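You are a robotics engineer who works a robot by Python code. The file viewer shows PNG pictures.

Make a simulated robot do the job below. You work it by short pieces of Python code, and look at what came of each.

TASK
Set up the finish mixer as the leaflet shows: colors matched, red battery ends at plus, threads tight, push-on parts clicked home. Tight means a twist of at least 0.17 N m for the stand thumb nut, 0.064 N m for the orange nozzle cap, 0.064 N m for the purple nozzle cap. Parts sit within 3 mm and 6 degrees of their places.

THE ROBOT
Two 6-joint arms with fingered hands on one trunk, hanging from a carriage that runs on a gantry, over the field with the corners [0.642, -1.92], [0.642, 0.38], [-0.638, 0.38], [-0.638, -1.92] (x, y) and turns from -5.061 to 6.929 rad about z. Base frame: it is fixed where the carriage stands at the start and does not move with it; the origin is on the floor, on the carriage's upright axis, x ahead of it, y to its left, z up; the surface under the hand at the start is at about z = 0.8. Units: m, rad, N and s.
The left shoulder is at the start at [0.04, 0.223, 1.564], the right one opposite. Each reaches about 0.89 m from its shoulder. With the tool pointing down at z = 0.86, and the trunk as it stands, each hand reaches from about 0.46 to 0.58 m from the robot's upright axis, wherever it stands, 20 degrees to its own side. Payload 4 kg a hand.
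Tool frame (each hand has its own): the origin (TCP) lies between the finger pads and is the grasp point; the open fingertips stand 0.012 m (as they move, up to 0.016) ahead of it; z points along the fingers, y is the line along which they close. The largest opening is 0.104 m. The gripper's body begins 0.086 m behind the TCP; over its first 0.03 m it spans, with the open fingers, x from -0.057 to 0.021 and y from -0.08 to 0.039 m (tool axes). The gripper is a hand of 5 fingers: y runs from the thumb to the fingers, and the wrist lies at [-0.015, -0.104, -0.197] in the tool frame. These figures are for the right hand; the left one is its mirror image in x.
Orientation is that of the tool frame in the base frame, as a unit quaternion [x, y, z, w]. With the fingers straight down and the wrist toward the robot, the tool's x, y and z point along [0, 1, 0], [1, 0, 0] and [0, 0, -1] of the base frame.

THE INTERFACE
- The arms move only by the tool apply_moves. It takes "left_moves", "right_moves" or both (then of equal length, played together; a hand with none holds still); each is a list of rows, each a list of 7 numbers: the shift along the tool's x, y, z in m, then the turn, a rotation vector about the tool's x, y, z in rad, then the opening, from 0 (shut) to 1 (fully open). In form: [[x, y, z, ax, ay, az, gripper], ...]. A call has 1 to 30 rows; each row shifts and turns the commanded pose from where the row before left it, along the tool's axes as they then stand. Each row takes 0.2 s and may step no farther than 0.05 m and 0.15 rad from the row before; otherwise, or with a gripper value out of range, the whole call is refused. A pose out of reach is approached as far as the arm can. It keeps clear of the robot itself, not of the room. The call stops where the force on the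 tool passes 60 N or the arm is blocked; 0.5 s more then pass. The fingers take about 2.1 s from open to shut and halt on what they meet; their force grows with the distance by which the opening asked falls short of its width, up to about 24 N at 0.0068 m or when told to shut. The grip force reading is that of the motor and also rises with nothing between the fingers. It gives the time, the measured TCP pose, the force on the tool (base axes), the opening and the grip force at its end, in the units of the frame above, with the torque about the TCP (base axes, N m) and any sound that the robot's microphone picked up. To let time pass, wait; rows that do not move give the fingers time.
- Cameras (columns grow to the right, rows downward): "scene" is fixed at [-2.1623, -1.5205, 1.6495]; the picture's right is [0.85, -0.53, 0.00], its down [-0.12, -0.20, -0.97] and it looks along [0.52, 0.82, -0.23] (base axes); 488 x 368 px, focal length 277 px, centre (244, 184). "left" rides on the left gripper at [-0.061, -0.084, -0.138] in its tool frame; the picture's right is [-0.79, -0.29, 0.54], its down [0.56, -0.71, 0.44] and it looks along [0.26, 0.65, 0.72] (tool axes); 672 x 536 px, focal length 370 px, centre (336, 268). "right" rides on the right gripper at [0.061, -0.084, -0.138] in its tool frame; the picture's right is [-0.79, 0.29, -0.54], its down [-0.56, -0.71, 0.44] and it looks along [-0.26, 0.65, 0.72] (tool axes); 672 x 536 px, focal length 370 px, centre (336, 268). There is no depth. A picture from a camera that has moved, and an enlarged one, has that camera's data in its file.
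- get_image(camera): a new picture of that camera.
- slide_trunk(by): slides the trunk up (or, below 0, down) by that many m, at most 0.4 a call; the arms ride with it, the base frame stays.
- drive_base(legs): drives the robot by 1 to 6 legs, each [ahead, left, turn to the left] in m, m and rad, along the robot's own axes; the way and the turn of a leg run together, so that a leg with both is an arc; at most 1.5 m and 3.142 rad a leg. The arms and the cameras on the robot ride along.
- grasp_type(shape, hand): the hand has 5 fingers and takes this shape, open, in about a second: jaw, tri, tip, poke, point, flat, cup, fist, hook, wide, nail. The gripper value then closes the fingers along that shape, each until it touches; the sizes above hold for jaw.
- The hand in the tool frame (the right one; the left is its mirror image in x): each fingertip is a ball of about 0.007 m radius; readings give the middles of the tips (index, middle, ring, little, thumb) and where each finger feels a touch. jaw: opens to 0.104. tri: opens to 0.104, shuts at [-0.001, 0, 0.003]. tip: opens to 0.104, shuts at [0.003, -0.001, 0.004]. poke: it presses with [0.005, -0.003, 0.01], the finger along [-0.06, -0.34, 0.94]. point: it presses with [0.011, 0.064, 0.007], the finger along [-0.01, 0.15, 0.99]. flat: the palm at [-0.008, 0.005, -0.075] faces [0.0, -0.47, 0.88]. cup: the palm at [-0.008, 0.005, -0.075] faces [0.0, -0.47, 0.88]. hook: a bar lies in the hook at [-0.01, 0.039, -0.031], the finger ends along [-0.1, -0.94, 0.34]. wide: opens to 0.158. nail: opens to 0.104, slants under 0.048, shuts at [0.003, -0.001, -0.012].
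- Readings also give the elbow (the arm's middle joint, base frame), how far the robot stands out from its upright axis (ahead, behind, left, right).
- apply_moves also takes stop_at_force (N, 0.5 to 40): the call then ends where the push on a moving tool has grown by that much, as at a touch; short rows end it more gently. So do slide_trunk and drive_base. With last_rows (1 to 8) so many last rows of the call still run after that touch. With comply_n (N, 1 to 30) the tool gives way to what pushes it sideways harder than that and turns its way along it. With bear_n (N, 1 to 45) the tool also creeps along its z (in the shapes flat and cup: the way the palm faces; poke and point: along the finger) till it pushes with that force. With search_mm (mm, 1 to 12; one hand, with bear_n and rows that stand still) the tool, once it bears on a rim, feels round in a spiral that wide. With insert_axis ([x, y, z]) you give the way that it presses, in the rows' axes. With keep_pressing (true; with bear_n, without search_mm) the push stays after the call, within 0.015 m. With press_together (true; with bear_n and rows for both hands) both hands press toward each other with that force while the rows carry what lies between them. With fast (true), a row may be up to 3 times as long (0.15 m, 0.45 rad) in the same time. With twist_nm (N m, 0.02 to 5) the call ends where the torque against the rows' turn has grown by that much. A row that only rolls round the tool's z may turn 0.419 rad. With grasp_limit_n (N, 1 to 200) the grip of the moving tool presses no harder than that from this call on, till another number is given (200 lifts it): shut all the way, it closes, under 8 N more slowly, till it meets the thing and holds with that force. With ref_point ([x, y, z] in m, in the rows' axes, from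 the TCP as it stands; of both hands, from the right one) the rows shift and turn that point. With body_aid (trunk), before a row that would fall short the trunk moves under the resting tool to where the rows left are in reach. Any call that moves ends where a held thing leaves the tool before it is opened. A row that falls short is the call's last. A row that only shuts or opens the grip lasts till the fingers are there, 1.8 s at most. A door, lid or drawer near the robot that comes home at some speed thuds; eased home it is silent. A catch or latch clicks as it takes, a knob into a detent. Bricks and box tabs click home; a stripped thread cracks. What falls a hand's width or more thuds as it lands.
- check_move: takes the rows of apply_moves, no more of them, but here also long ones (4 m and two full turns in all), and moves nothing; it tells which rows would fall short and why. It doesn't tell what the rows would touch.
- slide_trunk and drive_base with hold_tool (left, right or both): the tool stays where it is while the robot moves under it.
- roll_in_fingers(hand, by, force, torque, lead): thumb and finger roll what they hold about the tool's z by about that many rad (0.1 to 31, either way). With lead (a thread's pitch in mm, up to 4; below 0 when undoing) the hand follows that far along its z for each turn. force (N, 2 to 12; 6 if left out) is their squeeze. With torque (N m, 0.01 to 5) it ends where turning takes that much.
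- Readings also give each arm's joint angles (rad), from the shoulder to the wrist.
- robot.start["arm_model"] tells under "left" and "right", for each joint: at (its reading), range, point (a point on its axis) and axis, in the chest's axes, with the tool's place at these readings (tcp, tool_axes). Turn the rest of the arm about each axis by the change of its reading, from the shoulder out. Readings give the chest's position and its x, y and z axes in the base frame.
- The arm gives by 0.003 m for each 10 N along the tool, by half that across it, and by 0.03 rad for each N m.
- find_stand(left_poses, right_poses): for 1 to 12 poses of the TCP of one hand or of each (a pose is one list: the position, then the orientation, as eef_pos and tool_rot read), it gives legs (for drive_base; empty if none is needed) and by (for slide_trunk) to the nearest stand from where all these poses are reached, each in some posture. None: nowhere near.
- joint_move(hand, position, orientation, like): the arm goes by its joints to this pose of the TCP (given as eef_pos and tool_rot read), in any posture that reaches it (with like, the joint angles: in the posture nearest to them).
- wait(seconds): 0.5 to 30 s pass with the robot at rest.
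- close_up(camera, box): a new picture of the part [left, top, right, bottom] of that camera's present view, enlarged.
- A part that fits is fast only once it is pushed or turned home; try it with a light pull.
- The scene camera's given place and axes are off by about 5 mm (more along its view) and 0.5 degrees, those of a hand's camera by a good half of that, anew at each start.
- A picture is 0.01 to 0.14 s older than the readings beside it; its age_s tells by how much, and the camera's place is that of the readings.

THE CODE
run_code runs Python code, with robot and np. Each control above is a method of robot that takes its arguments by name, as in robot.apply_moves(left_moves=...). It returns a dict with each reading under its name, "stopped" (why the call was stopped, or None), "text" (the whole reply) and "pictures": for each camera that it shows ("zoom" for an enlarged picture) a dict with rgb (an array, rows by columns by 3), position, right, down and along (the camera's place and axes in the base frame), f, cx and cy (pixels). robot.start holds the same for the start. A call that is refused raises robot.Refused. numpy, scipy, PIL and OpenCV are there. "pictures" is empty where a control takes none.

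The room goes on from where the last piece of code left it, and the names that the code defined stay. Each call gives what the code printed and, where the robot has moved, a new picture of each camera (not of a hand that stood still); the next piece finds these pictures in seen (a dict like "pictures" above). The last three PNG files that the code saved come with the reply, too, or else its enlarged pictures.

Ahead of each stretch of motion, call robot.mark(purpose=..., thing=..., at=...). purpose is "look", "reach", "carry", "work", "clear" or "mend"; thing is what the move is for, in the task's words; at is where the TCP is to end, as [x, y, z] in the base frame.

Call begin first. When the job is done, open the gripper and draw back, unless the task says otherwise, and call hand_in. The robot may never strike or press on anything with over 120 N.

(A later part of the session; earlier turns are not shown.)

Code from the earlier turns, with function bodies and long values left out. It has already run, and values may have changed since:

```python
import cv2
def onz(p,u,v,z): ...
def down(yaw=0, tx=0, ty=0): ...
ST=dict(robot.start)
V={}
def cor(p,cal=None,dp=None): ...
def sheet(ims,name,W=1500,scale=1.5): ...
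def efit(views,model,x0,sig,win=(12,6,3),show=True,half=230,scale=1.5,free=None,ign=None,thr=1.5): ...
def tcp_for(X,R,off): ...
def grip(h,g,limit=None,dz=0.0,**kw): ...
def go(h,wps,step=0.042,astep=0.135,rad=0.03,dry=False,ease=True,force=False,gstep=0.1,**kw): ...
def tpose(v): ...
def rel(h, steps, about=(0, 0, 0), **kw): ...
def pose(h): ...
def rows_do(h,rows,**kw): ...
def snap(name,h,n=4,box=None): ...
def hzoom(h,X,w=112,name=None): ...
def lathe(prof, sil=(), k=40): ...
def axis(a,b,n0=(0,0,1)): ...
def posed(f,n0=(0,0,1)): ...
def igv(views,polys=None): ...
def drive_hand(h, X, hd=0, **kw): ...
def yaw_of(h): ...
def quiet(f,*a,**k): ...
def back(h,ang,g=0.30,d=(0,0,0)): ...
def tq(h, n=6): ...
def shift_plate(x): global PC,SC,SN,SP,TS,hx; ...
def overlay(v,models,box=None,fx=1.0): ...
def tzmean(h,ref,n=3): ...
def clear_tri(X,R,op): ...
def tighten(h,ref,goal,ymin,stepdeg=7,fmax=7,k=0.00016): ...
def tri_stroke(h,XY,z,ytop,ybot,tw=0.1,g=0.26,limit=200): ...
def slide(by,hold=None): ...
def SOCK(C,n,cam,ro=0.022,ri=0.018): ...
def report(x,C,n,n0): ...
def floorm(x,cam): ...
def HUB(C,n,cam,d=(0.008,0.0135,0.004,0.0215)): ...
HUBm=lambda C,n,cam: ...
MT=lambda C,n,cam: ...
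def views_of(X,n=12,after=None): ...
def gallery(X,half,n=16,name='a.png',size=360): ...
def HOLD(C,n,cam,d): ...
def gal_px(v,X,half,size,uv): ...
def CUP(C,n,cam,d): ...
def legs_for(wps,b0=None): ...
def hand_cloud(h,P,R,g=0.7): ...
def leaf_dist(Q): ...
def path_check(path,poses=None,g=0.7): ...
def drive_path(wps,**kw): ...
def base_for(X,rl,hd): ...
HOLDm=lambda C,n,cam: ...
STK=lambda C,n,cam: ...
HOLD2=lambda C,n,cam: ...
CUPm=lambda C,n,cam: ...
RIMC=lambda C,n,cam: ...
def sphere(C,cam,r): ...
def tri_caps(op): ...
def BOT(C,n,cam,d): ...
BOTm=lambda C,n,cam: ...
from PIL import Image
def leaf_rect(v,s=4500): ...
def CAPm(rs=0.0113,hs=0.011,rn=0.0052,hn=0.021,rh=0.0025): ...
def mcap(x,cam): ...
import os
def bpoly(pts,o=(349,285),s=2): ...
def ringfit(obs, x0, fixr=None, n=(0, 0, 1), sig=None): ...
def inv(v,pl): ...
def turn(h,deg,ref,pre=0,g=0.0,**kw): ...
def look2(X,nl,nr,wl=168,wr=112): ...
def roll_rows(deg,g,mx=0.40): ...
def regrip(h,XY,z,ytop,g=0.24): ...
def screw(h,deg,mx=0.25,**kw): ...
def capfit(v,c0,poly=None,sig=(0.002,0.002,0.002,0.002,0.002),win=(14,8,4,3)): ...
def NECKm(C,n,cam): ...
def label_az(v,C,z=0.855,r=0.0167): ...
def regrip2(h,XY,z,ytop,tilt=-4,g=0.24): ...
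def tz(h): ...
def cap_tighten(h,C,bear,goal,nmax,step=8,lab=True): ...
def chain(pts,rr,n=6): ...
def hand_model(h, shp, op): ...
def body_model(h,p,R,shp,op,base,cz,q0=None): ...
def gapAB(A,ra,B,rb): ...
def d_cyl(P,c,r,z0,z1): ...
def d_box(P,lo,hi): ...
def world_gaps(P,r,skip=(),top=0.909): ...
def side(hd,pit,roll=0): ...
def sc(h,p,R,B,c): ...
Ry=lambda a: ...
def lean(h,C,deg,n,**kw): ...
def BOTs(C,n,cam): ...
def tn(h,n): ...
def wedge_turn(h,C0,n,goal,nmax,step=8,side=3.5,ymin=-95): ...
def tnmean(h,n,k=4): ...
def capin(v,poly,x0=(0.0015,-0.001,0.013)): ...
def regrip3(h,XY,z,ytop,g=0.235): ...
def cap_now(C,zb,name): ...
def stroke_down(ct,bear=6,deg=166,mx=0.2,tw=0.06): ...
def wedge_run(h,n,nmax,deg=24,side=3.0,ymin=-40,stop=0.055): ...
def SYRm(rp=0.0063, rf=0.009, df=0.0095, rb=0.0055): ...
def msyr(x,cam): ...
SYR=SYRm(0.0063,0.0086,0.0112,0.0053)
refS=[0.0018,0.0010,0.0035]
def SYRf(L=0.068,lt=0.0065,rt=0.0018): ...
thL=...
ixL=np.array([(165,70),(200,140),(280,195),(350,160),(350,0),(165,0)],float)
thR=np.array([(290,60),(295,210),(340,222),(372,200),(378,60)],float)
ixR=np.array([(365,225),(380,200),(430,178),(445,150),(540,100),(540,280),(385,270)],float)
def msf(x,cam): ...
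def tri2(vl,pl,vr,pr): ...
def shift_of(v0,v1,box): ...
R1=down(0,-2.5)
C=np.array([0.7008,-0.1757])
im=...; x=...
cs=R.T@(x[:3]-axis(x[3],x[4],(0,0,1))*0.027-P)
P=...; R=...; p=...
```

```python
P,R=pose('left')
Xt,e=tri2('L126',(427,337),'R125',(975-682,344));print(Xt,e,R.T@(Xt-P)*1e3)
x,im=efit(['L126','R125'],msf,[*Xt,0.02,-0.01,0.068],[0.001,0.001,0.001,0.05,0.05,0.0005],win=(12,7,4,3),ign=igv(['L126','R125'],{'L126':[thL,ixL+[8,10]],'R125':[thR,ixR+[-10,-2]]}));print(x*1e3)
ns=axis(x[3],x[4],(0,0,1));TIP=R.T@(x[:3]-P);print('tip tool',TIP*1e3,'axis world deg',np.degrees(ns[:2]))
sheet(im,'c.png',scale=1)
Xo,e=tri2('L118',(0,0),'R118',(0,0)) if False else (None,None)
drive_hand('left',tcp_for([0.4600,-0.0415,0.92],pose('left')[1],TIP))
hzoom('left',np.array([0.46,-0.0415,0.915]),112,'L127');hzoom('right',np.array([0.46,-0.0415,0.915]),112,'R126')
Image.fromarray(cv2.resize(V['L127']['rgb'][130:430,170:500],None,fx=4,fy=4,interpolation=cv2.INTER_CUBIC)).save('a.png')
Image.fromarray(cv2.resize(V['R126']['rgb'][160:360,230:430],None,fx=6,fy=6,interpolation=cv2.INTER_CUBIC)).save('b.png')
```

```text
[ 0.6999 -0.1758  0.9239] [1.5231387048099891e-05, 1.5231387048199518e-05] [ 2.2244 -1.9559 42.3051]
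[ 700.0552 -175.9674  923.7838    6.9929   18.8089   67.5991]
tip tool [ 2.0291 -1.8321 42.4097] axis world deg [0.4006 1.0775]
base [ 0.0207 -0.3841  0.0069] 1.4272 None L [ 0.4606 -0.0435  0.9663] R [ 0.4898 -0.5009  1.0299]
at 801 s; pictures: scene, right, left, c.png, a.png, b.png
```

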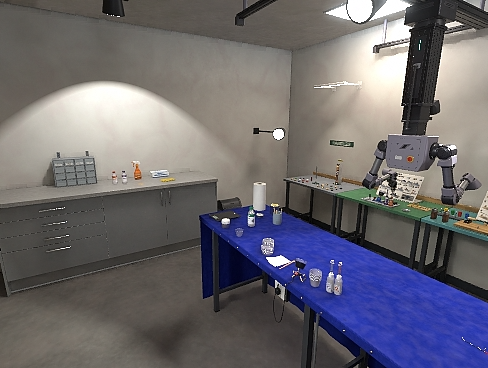

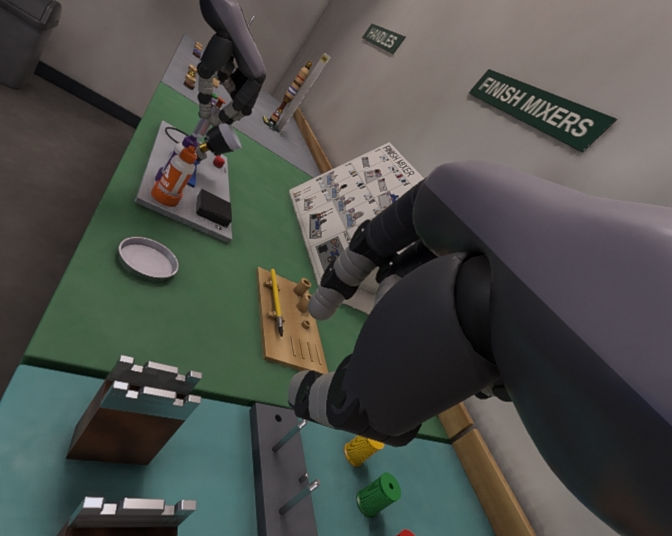

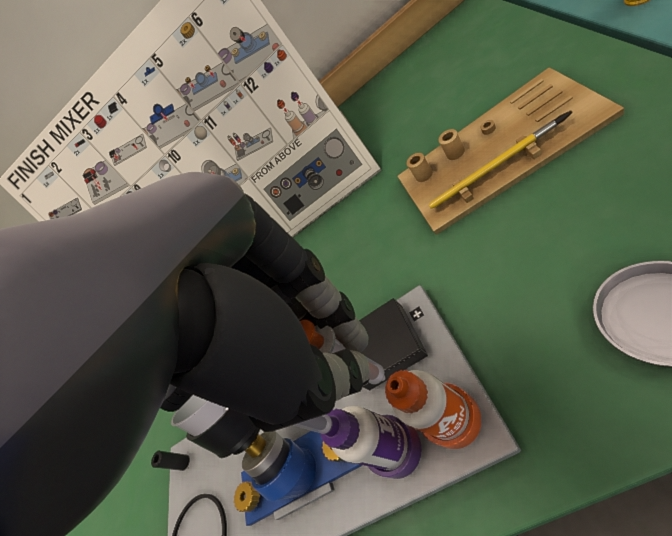

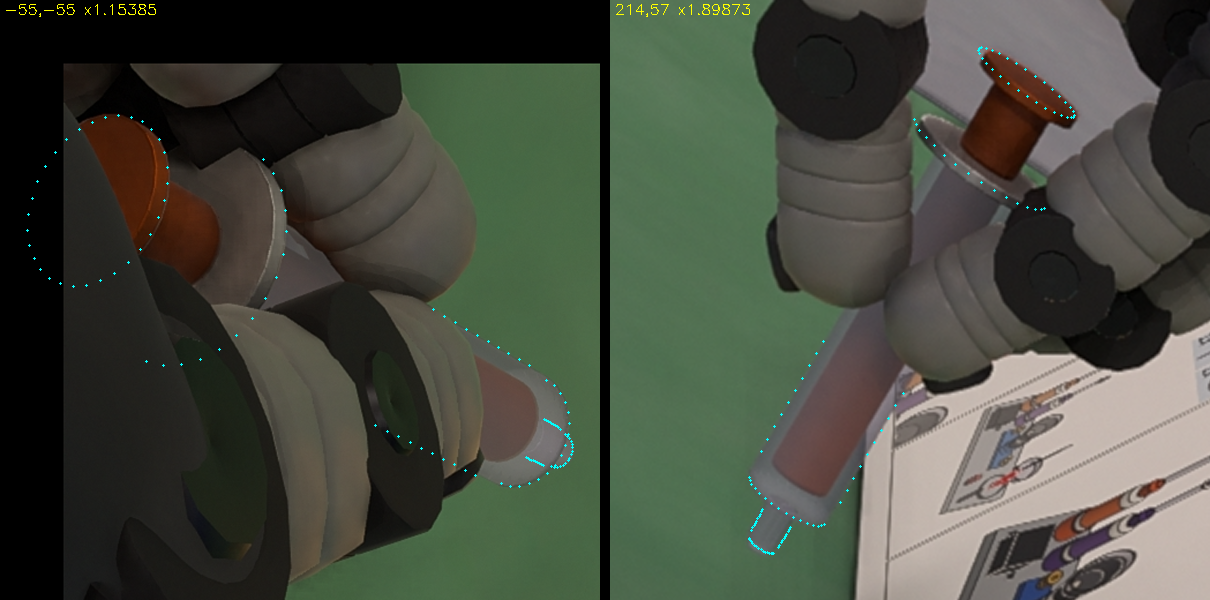

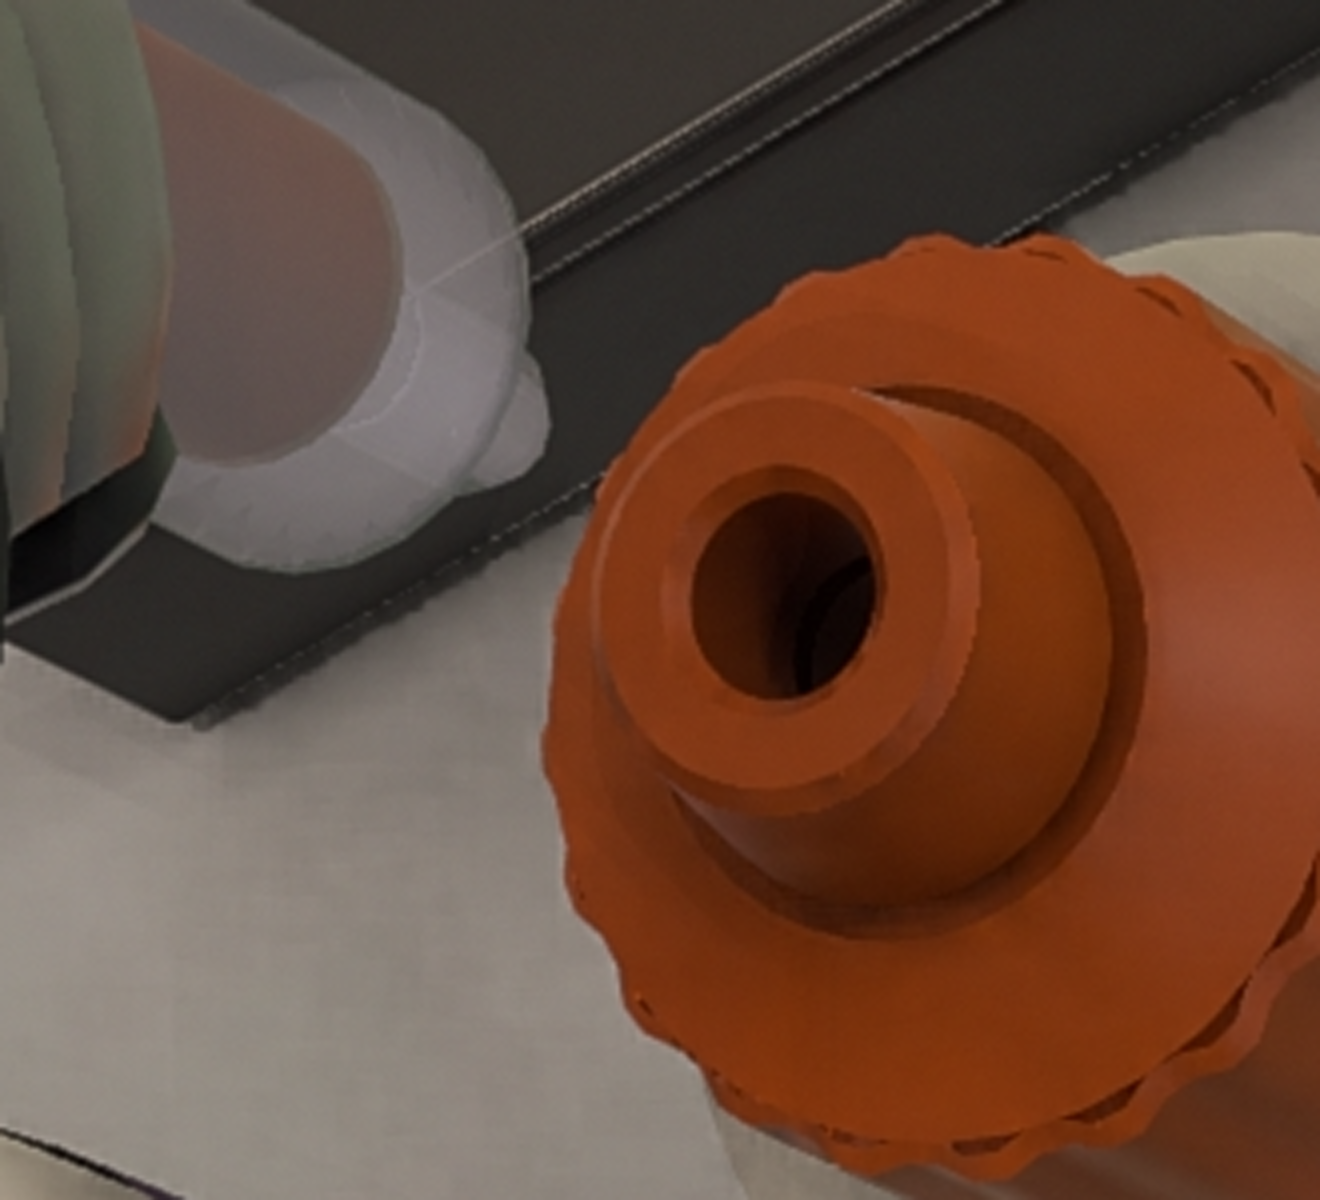

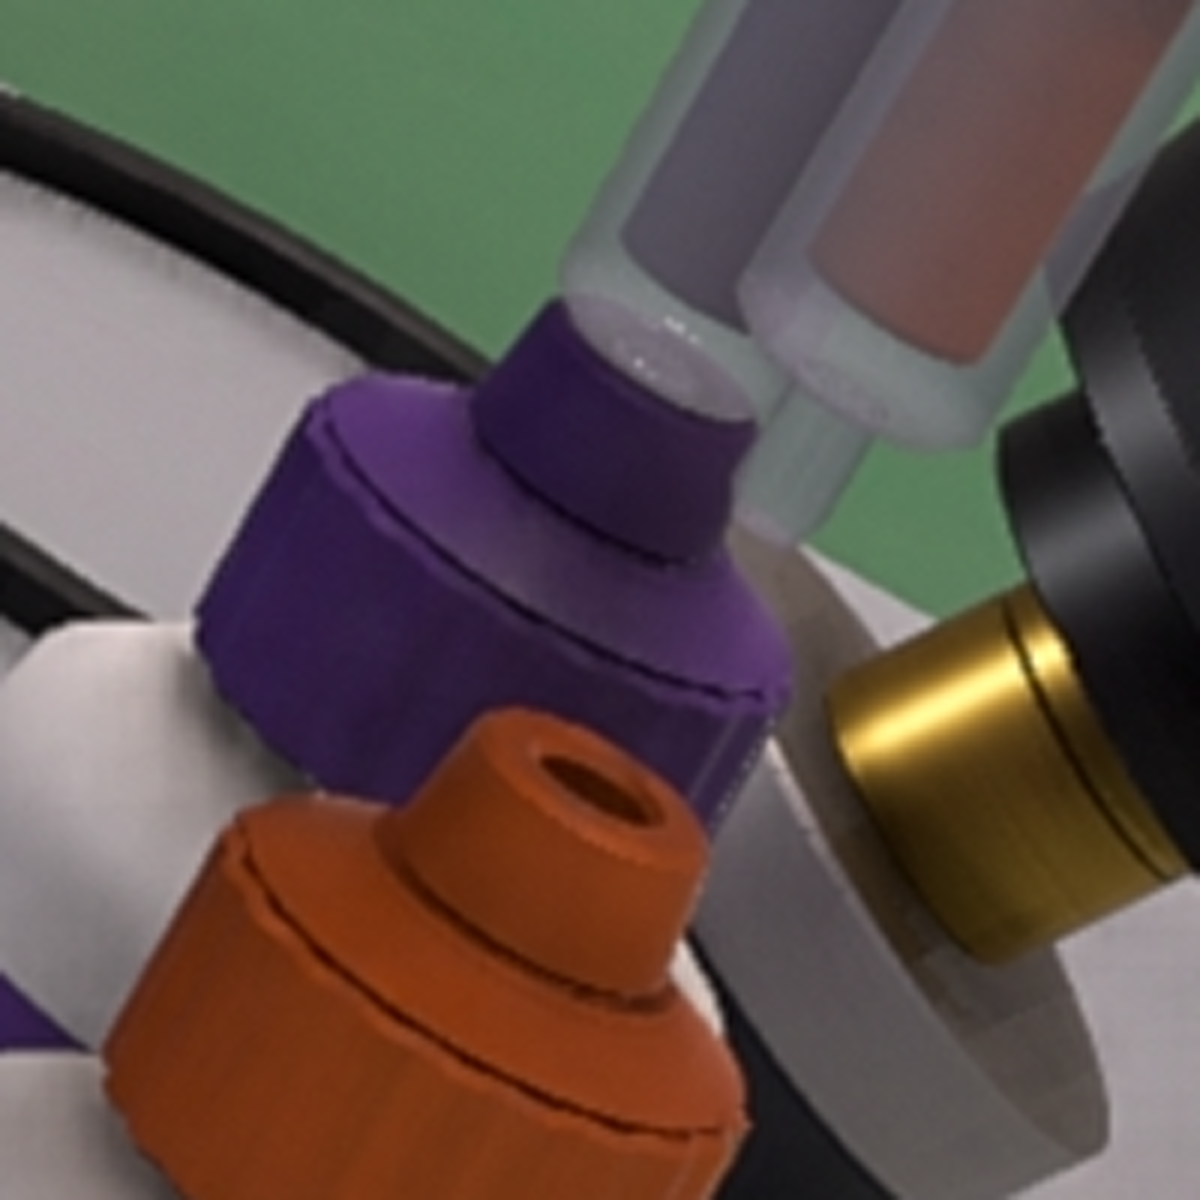

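```python
Xt,e1=tri2('L127',np.array([485,417])/4+[170,130],'R126',np.array([768,524])/6+[230,160])
Xh,e2=tri2('L127',np.array([775,590])/4+[170,130],'R126',np.array([597,786])/6+[230,160])
print(Xt*1e3,Xh*1e3,(Xh-Xt)*1e3,e1,e2)
d=Xh-Xt+[0,0,0.0028]
rel('left',[(d,[1.0,-0.5,0],0.0)],about=TIP,step=0.005,grasp_limit_n=18)
hzoom('left',np.array([0.4595,-0.0415,0.912]),112,'L128');hzoom('right',np.array([0.46,-0.0415,0.915]),112,'R127')
Image.fromarray(cv2.resize(V['L128']['rgb'][130:430,170:500],None,fx=4,fy=4,interpolation=cv2.INTER_CUBIC)).save('a.png')
Image.fromarray(cv2.resize(V['R127']['rgb'][160:360,230:430],None,fx=6,fy=6,interpolation=cv2.INTER_CUBIC)).save('b.png')
```

```text
[461.6293 -40.823  921.7107] [460.8514 -41.1984 908.3914] [ -0.7779  -0.3754 -13.3192] [2.46403546759726e-05, 2.4640354676044747e-05] [4.620884210408129e-07, 4.6208842103672763e-07]
left t 802.5 pos [ 0.4587 -0.0448  0.9551] ypr [ 0.1 -3.1  0.7] F [0.7, 0.3, 0.3] T [-0.03, 0.0, -0.03] gap 0.0007 gf 18.1
  | left_touch: [[-0.0012, 0.0033, 0.0036], [0.0069, 0.0048, 0.0041], -, -, [0.0008, -0.0043, 0.003]]
  | left joints allow a turn about the tool's z of: [1.92, -2.094]
at 803 s; pictures: scene, left, a.png, b.png
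```

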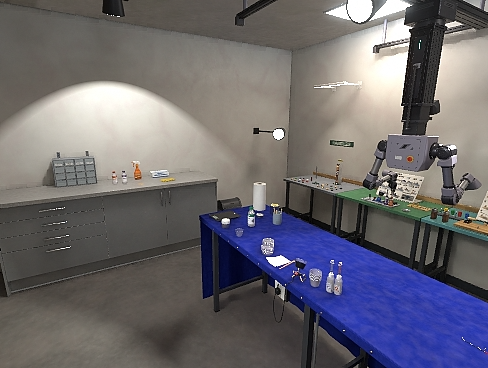

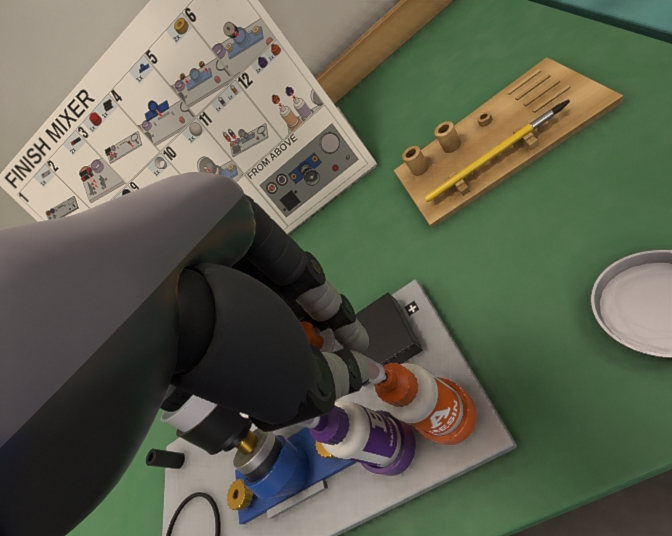

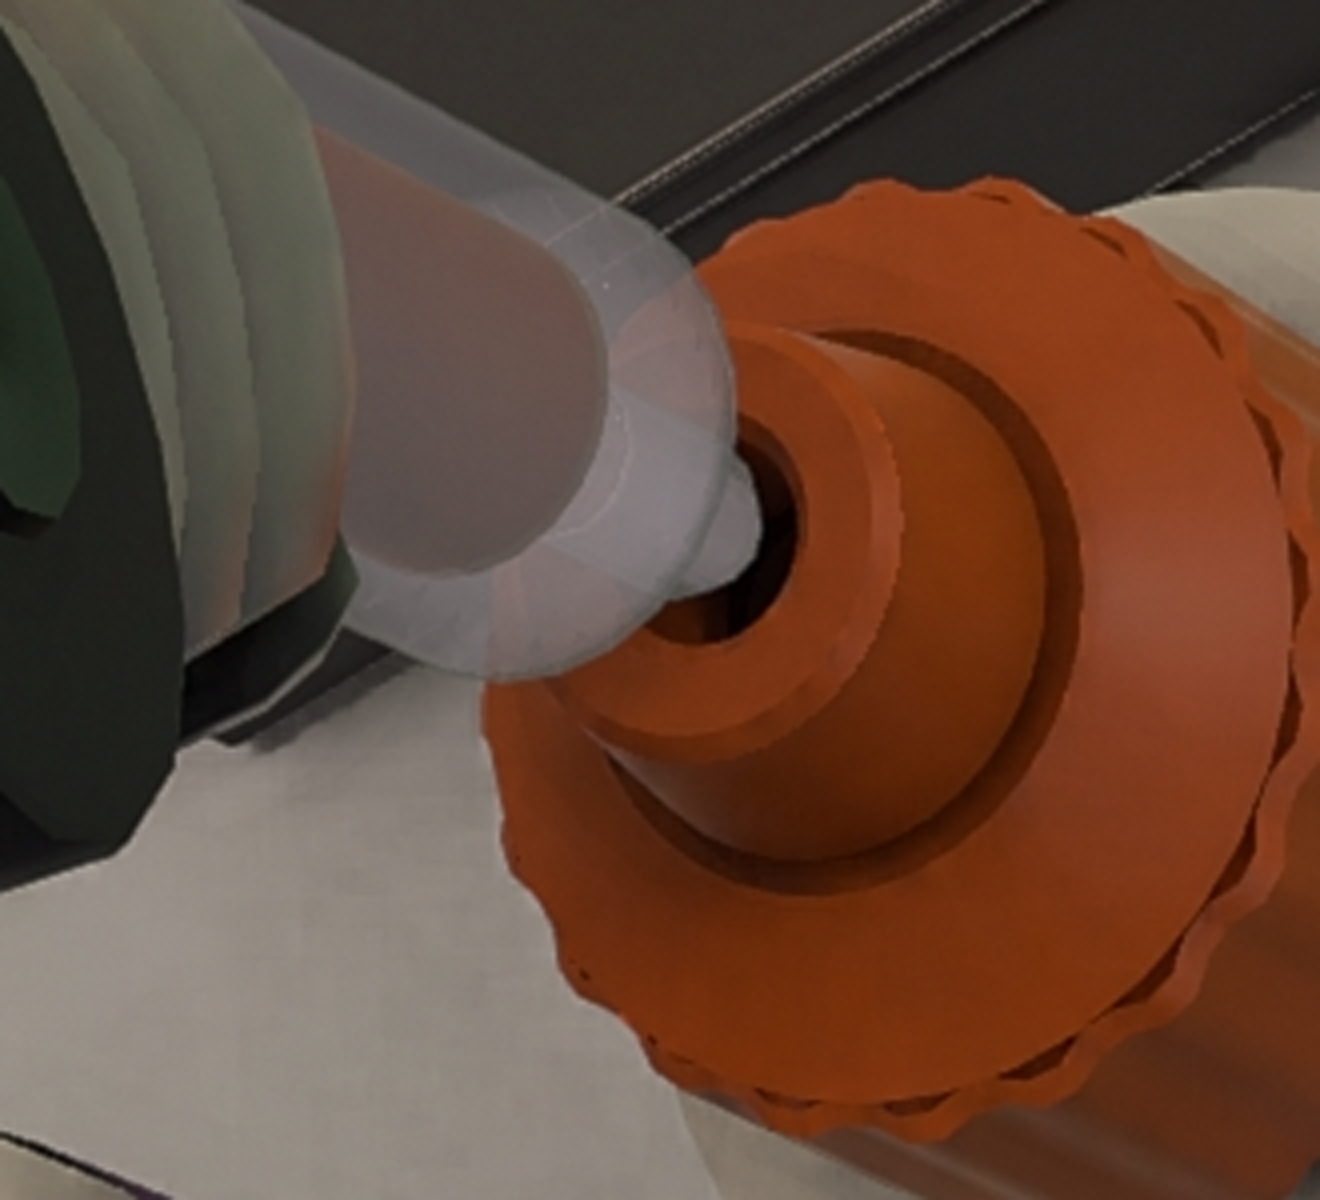

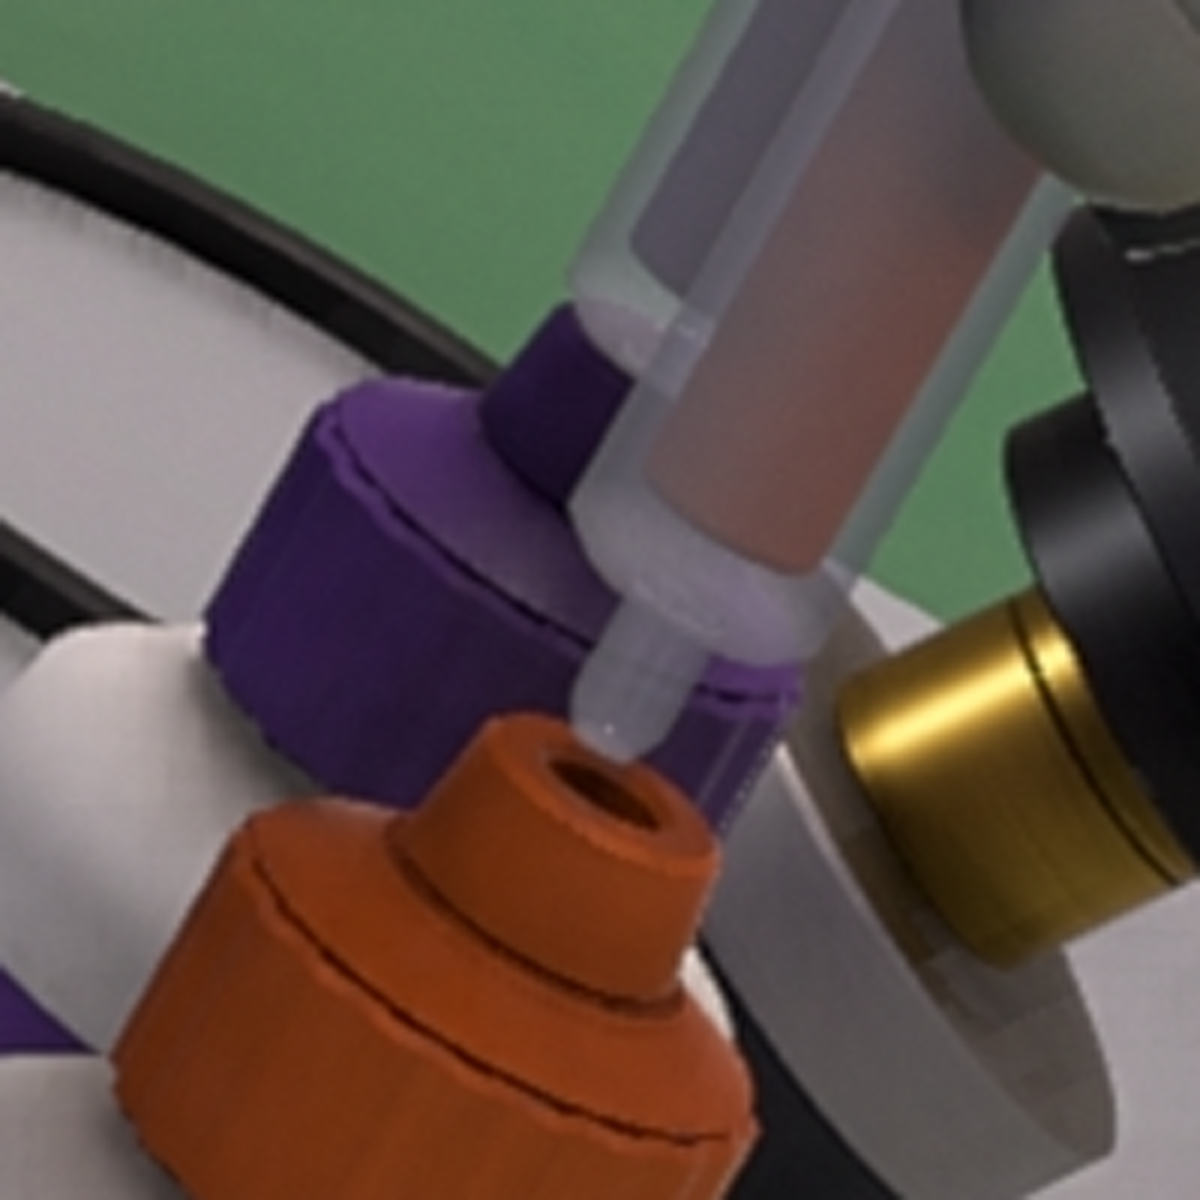

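```python
Xt,e1=tri2('L128',np.array([696,521])/4+[170,130],'R127',np.array([611,742])/6+[230,160])
Xh,e2=tri2('L128',np.array([693,535])/4+[170,130],'R127',np.array([605,790])/6+[230,160])
print((Xh-Xt)*1e3,e1,e2);d=Xh-Xt
z0=pose('left')[0][2]
r=rel('left',[((d[0],d[1],-0.0005),),((d[0],d[1],d[2]-0.009),)],step=0.0012,ease=False,rad=0.0003,stop_at_force=2.5)
print('sank',z0-pose('left')[0][2]+d[2])
look2(np.array([0.4605,-0.0415,0.92]),'L129','R128',wl=112)
```

```text
[ 0.8533  1.0326 -2.2985] [1.8826706477208205e-05, 1.8826706477120022e-05] [3.277578439411192e-05, 3.277578439402872e-05]
left t 805.3 pos [ 0.4602 -0.0435  0.947 ] ypr [ 0.1 -3.1  0.6] F [0.8, -0.6, 0.6] T [0.04, 0.01, -0.04] gap 0.0007 gf 17.9
  STOPPED: stopped in row 11 (left hand): the force on the tool changed by as much as was asked; the commanded pose now lies on the row's line, as far along as the tool got
  | left_touch: [[-0.0002, 0.0032, 0.0039], [0.0069, 0.0051, 0.0035], -, -, [0.0006, -0.0042, 0.0037]]
  | left joints allow a turn about the tool's z of: [1.92, -2.269]
  | heard: snap
  | stopped in row 11 (left hand): the force on the tool changed by as much as was asked; the commanded pose now lies on the row's line, as far along as the tool got
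sank 0.005772481873209334
at 805 s; pictures: scene, left, a.png
```

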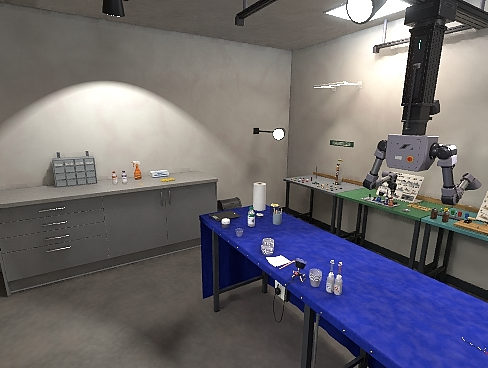

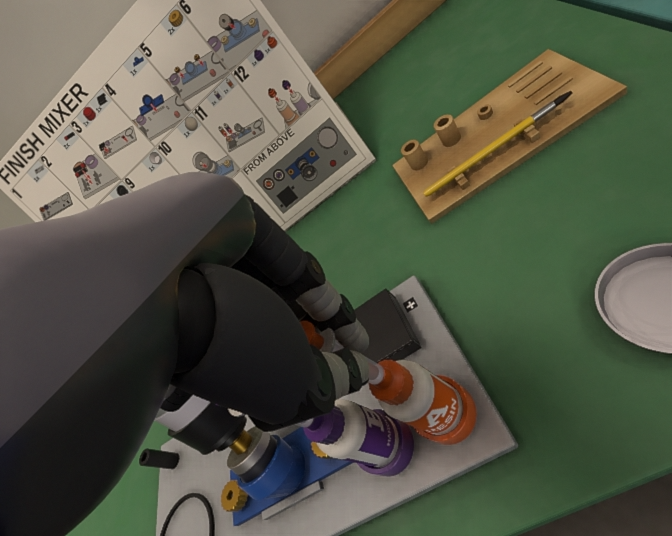

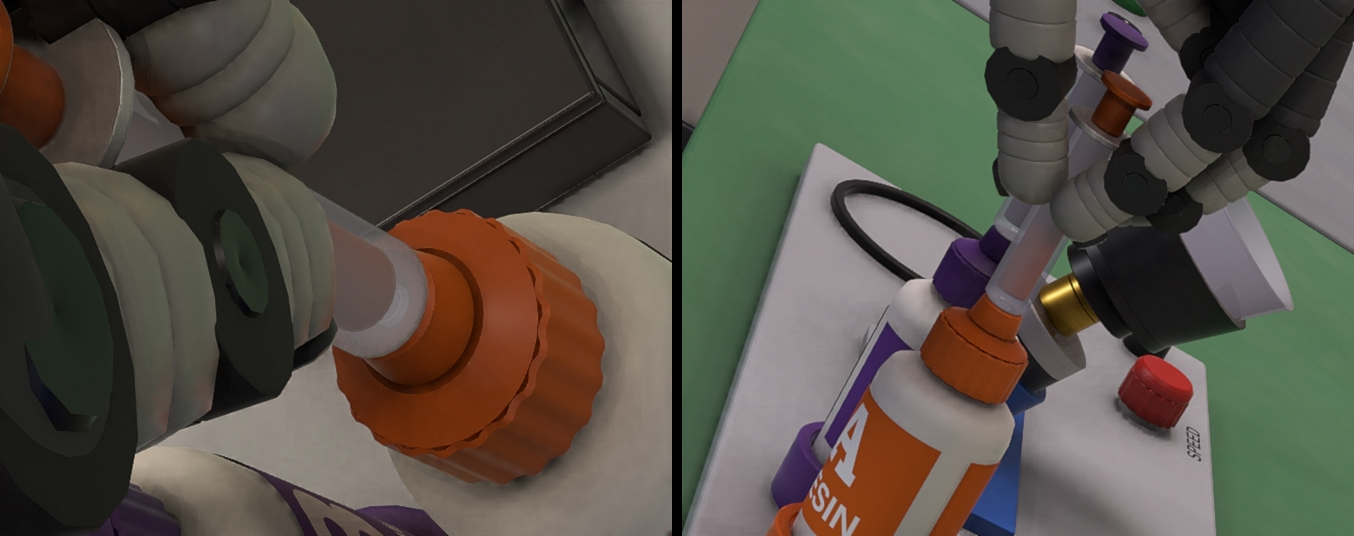

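```python
robot.mark(purpose='work',thing='orange syringe',at=[0.4602,-0.0435,0.95])
rows_do('left',[[0,0,-0.0015,0,0,0,0.0]]*2,stop_at_force=2.0)
hzoom('right',np.array([0.4605,-0.0415,0.92]),112,'R129')
sc_=shift_of('R128','R129',(240,305,345,400));print('cap',sc_,'plunger',shift_of('R128','R129',(410,70,470,135)),'knob',shift_of('R128','R129',(435,355,515,430)))
sheet([V['R128']['rgb'][230:430,190:390],V['R129']['rgb'][230:430,190:390]],'a.png',scale=3)
if sc_[1]<=-5:
    rows_do('left',[[0,0,0.0014,0,0,0,0.0]]*3,stop_at_force=1.5)
    robot.mark(purpose='clear',thing='orange syringe',at=[0.46,-0.043,0.998])
    ST['left_touch']=None
    grip('left',0.31);print(ST['left_touch'])
    look2(np.array([0.4605,-0.0415,0.92]),'L130','R130',wr=168);os.replace('a.png','b.png')
    sheet([V['R128']['rgb'][230:430,190:390],V['R129']['rgb'][230:430,190:390]],'a.png',scale=3)
    sheet([V['L130']['rgb'],V['R130']['rgb']],'b.png',scale=1)
```

```text
left t 806.2 pos [ 0.4605 -0.0438  0.9498] ypr [ 0.1 -3.1  0.6] F [0.6, 0.7, -0.1] T [0.02, 0.0, 0.03] gap 0.0006 gf 18.0
  | left_touch: [[-0.0004, 0.0035, 0.0039], [0.0063, 0.0052, 0.0041], -, -, [0.0012, -0.0036, 0.0037]]
  | left joints allow a turn about the tool's z of: [1.92, -2.094]
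cap (6, -9, 0.89) plunger (7, -10, 0.94) knob (0, 0, 1.0)
left t 807.5 pos [ 0.4603 -0.0438  0.9467] ypr [ 0.  -3.2  0.6] F [-0.3, -0.5, 0.0] T [0.04, 0.03, 0.0] gap 0.0007 gf 17.9
  STOPPED: stopped in row 3 (left hand): the force on the tool changed by as much as was asked; the commanded pose now lies on the row's line, as far along as the tool got
  | left_touch: [[-0.0015, 0.002, 0.0042], [0.0069, 0.0048, 0.0033], -, -, [0.0012, -0.0046, 0.0022]]
  | left joints allow a turn about the tool's z of: [1.92, -2.269]
  | stopped in row 3 (left hand): the force on the tool changed by as much as was asked; the commanded pose now lies on the row's line, as far along as the tool got
left t 809.1 pos [ 0.4604 -0.0438  0.9467] ypr [ 0.  -3.2  0.6] F [-0.7, -0.4, -0.7] T [-0.03, 0.01, 0.02] gap 0.0348 gf 0.0
  | left_mean force: [0.15, -0.11, 0.51]
  | right_mean force: [-0.06, -0.11, -0.13]
  | left joints allow a turn about the tool's z of: [1.92, -2.269]
  tips [-0.0081, 0.0231, 0.0038] [0.01, 0.0226, 0.0032] [0.0002, -0.0248, 0.0023]
None
at 809 s; pictures: scene, left, a.png, b.png
```

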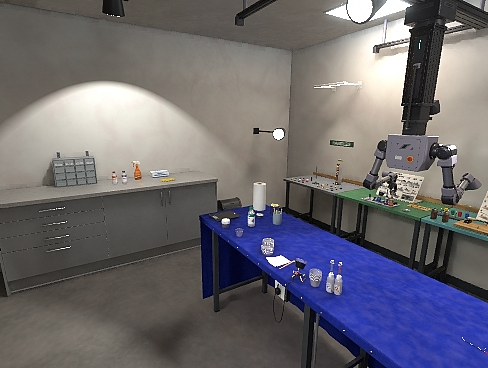

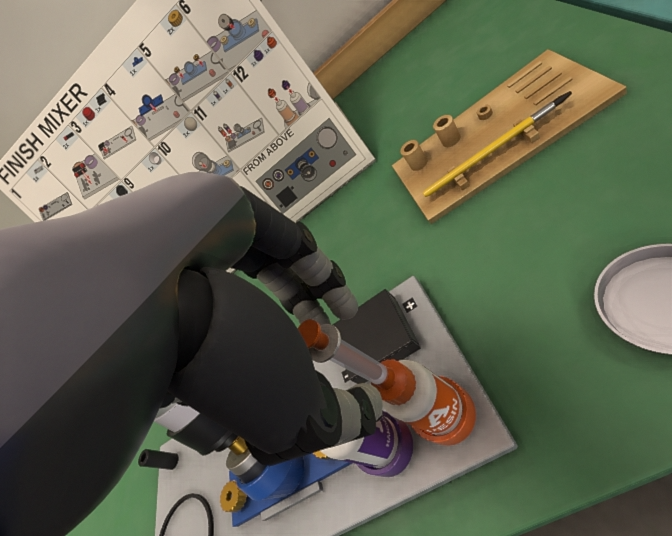

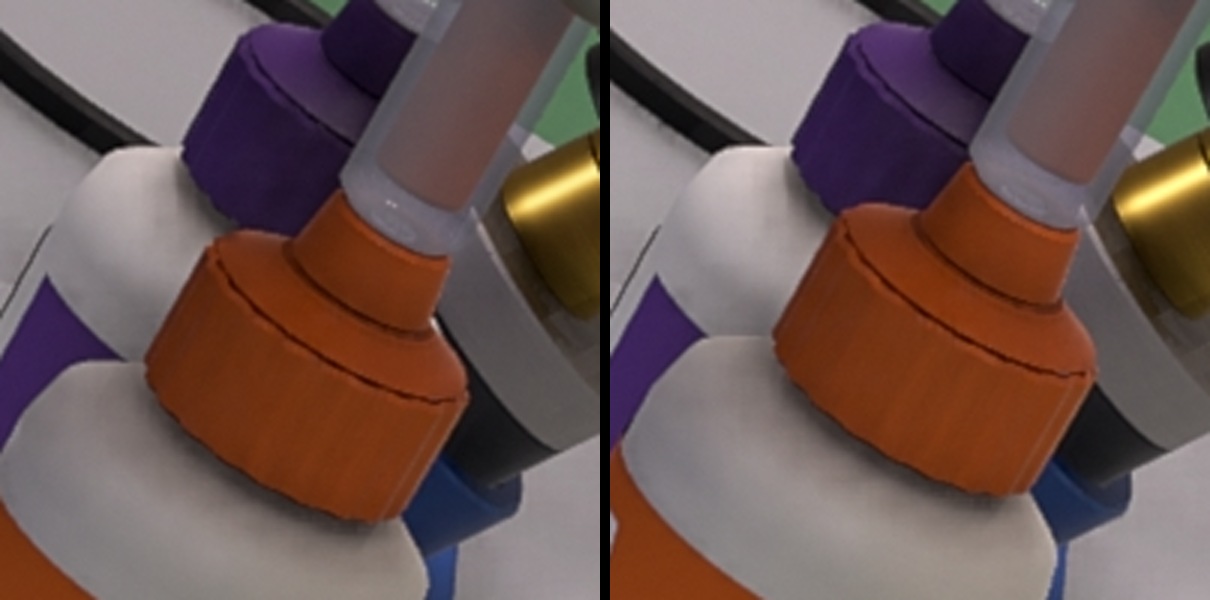

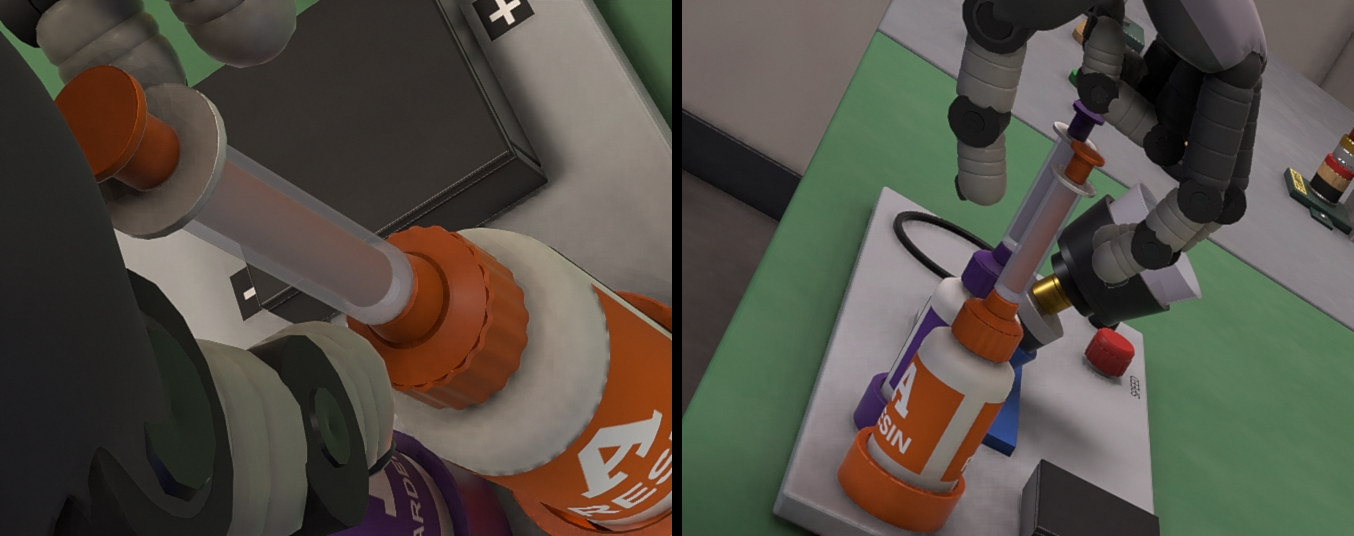

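```python
gallery(np.array([0.46,-0.195,0.806]),0.055,n=9,name='a.png',size=480)
gallery(np.array([0.643,-0.19,0.82]),0.095,n=6,name='b.png',size=720)
```

```text
at 809 s; pictures: a.png
```

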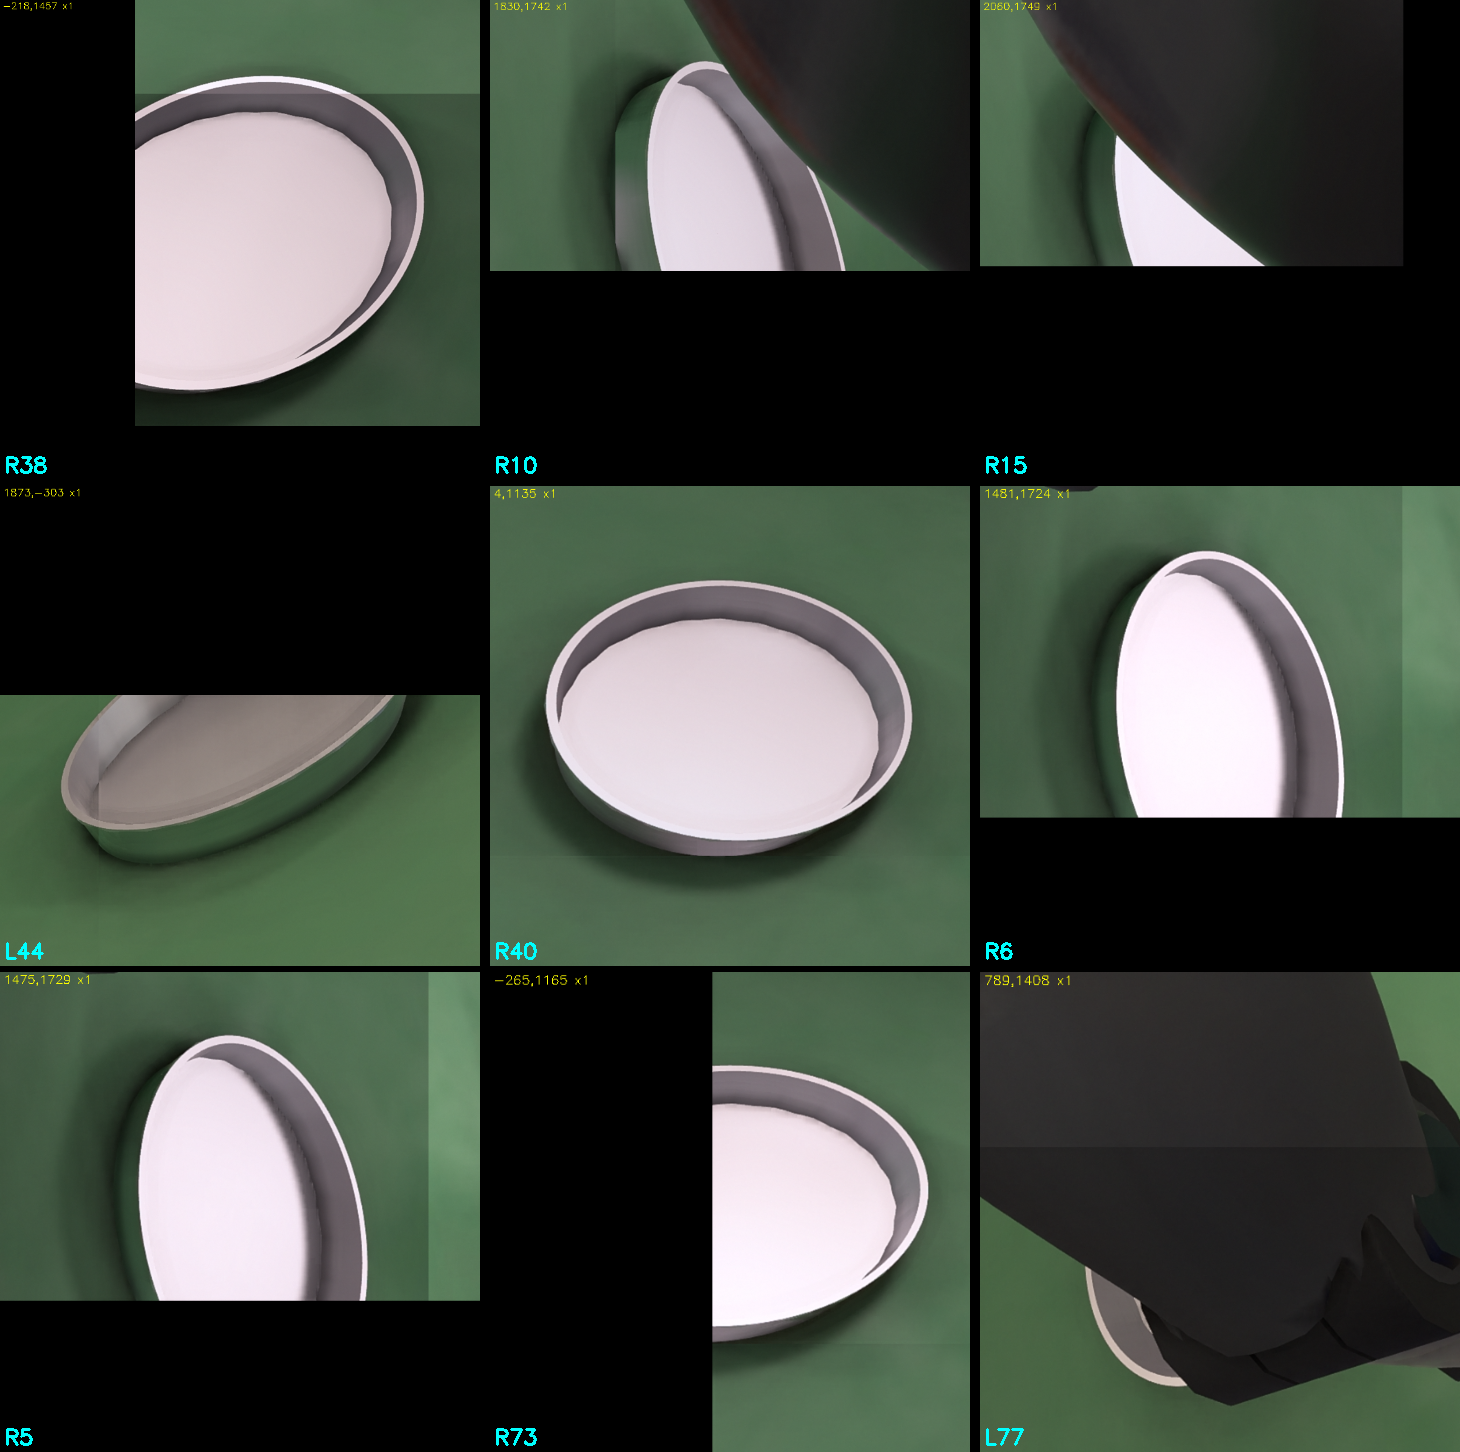

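```python
def DISHm(rt=0.035,h=0.012,rb=0.032): return lathe([(h,rt,'all'),(0.0003,rb,'front')],k=60)
def mdish(x,cam): return DISHm(*x[3:6])(np.array(x[:3]),np.array([0,0,1.]),cam)
vs=['R40','R38','R6','L44','R73','R80','R86']
P0=[onz(cor(V['R40']),*(np.array([729-490,711-486])*(2*0.055*views_of(np.array([0.46,-0.195,0.806]),9)[4][0]/480)+[4,1135]),0.812)];print(P0)
x,im=efit(vs,mdish,[P0[0][0],P0[0][1],0.8,0.035,0.012,0.032],[0.003,0.003,0.0003,0.002,0.002,0.002],win=(30,16,8,4,3),ign=igv(vs));print(x*1e3);xd=x
sheet([cv2.resize(i,(480,480)) for i in im],'a.png',scale=1)
```

```text
[array([ 0.4582, -0.1957,  0.812 ])]
[ 460.3028 -192.5381  800.3822   35.4129   12.295    30.8762]
at 809 s; pictures: a.png
```

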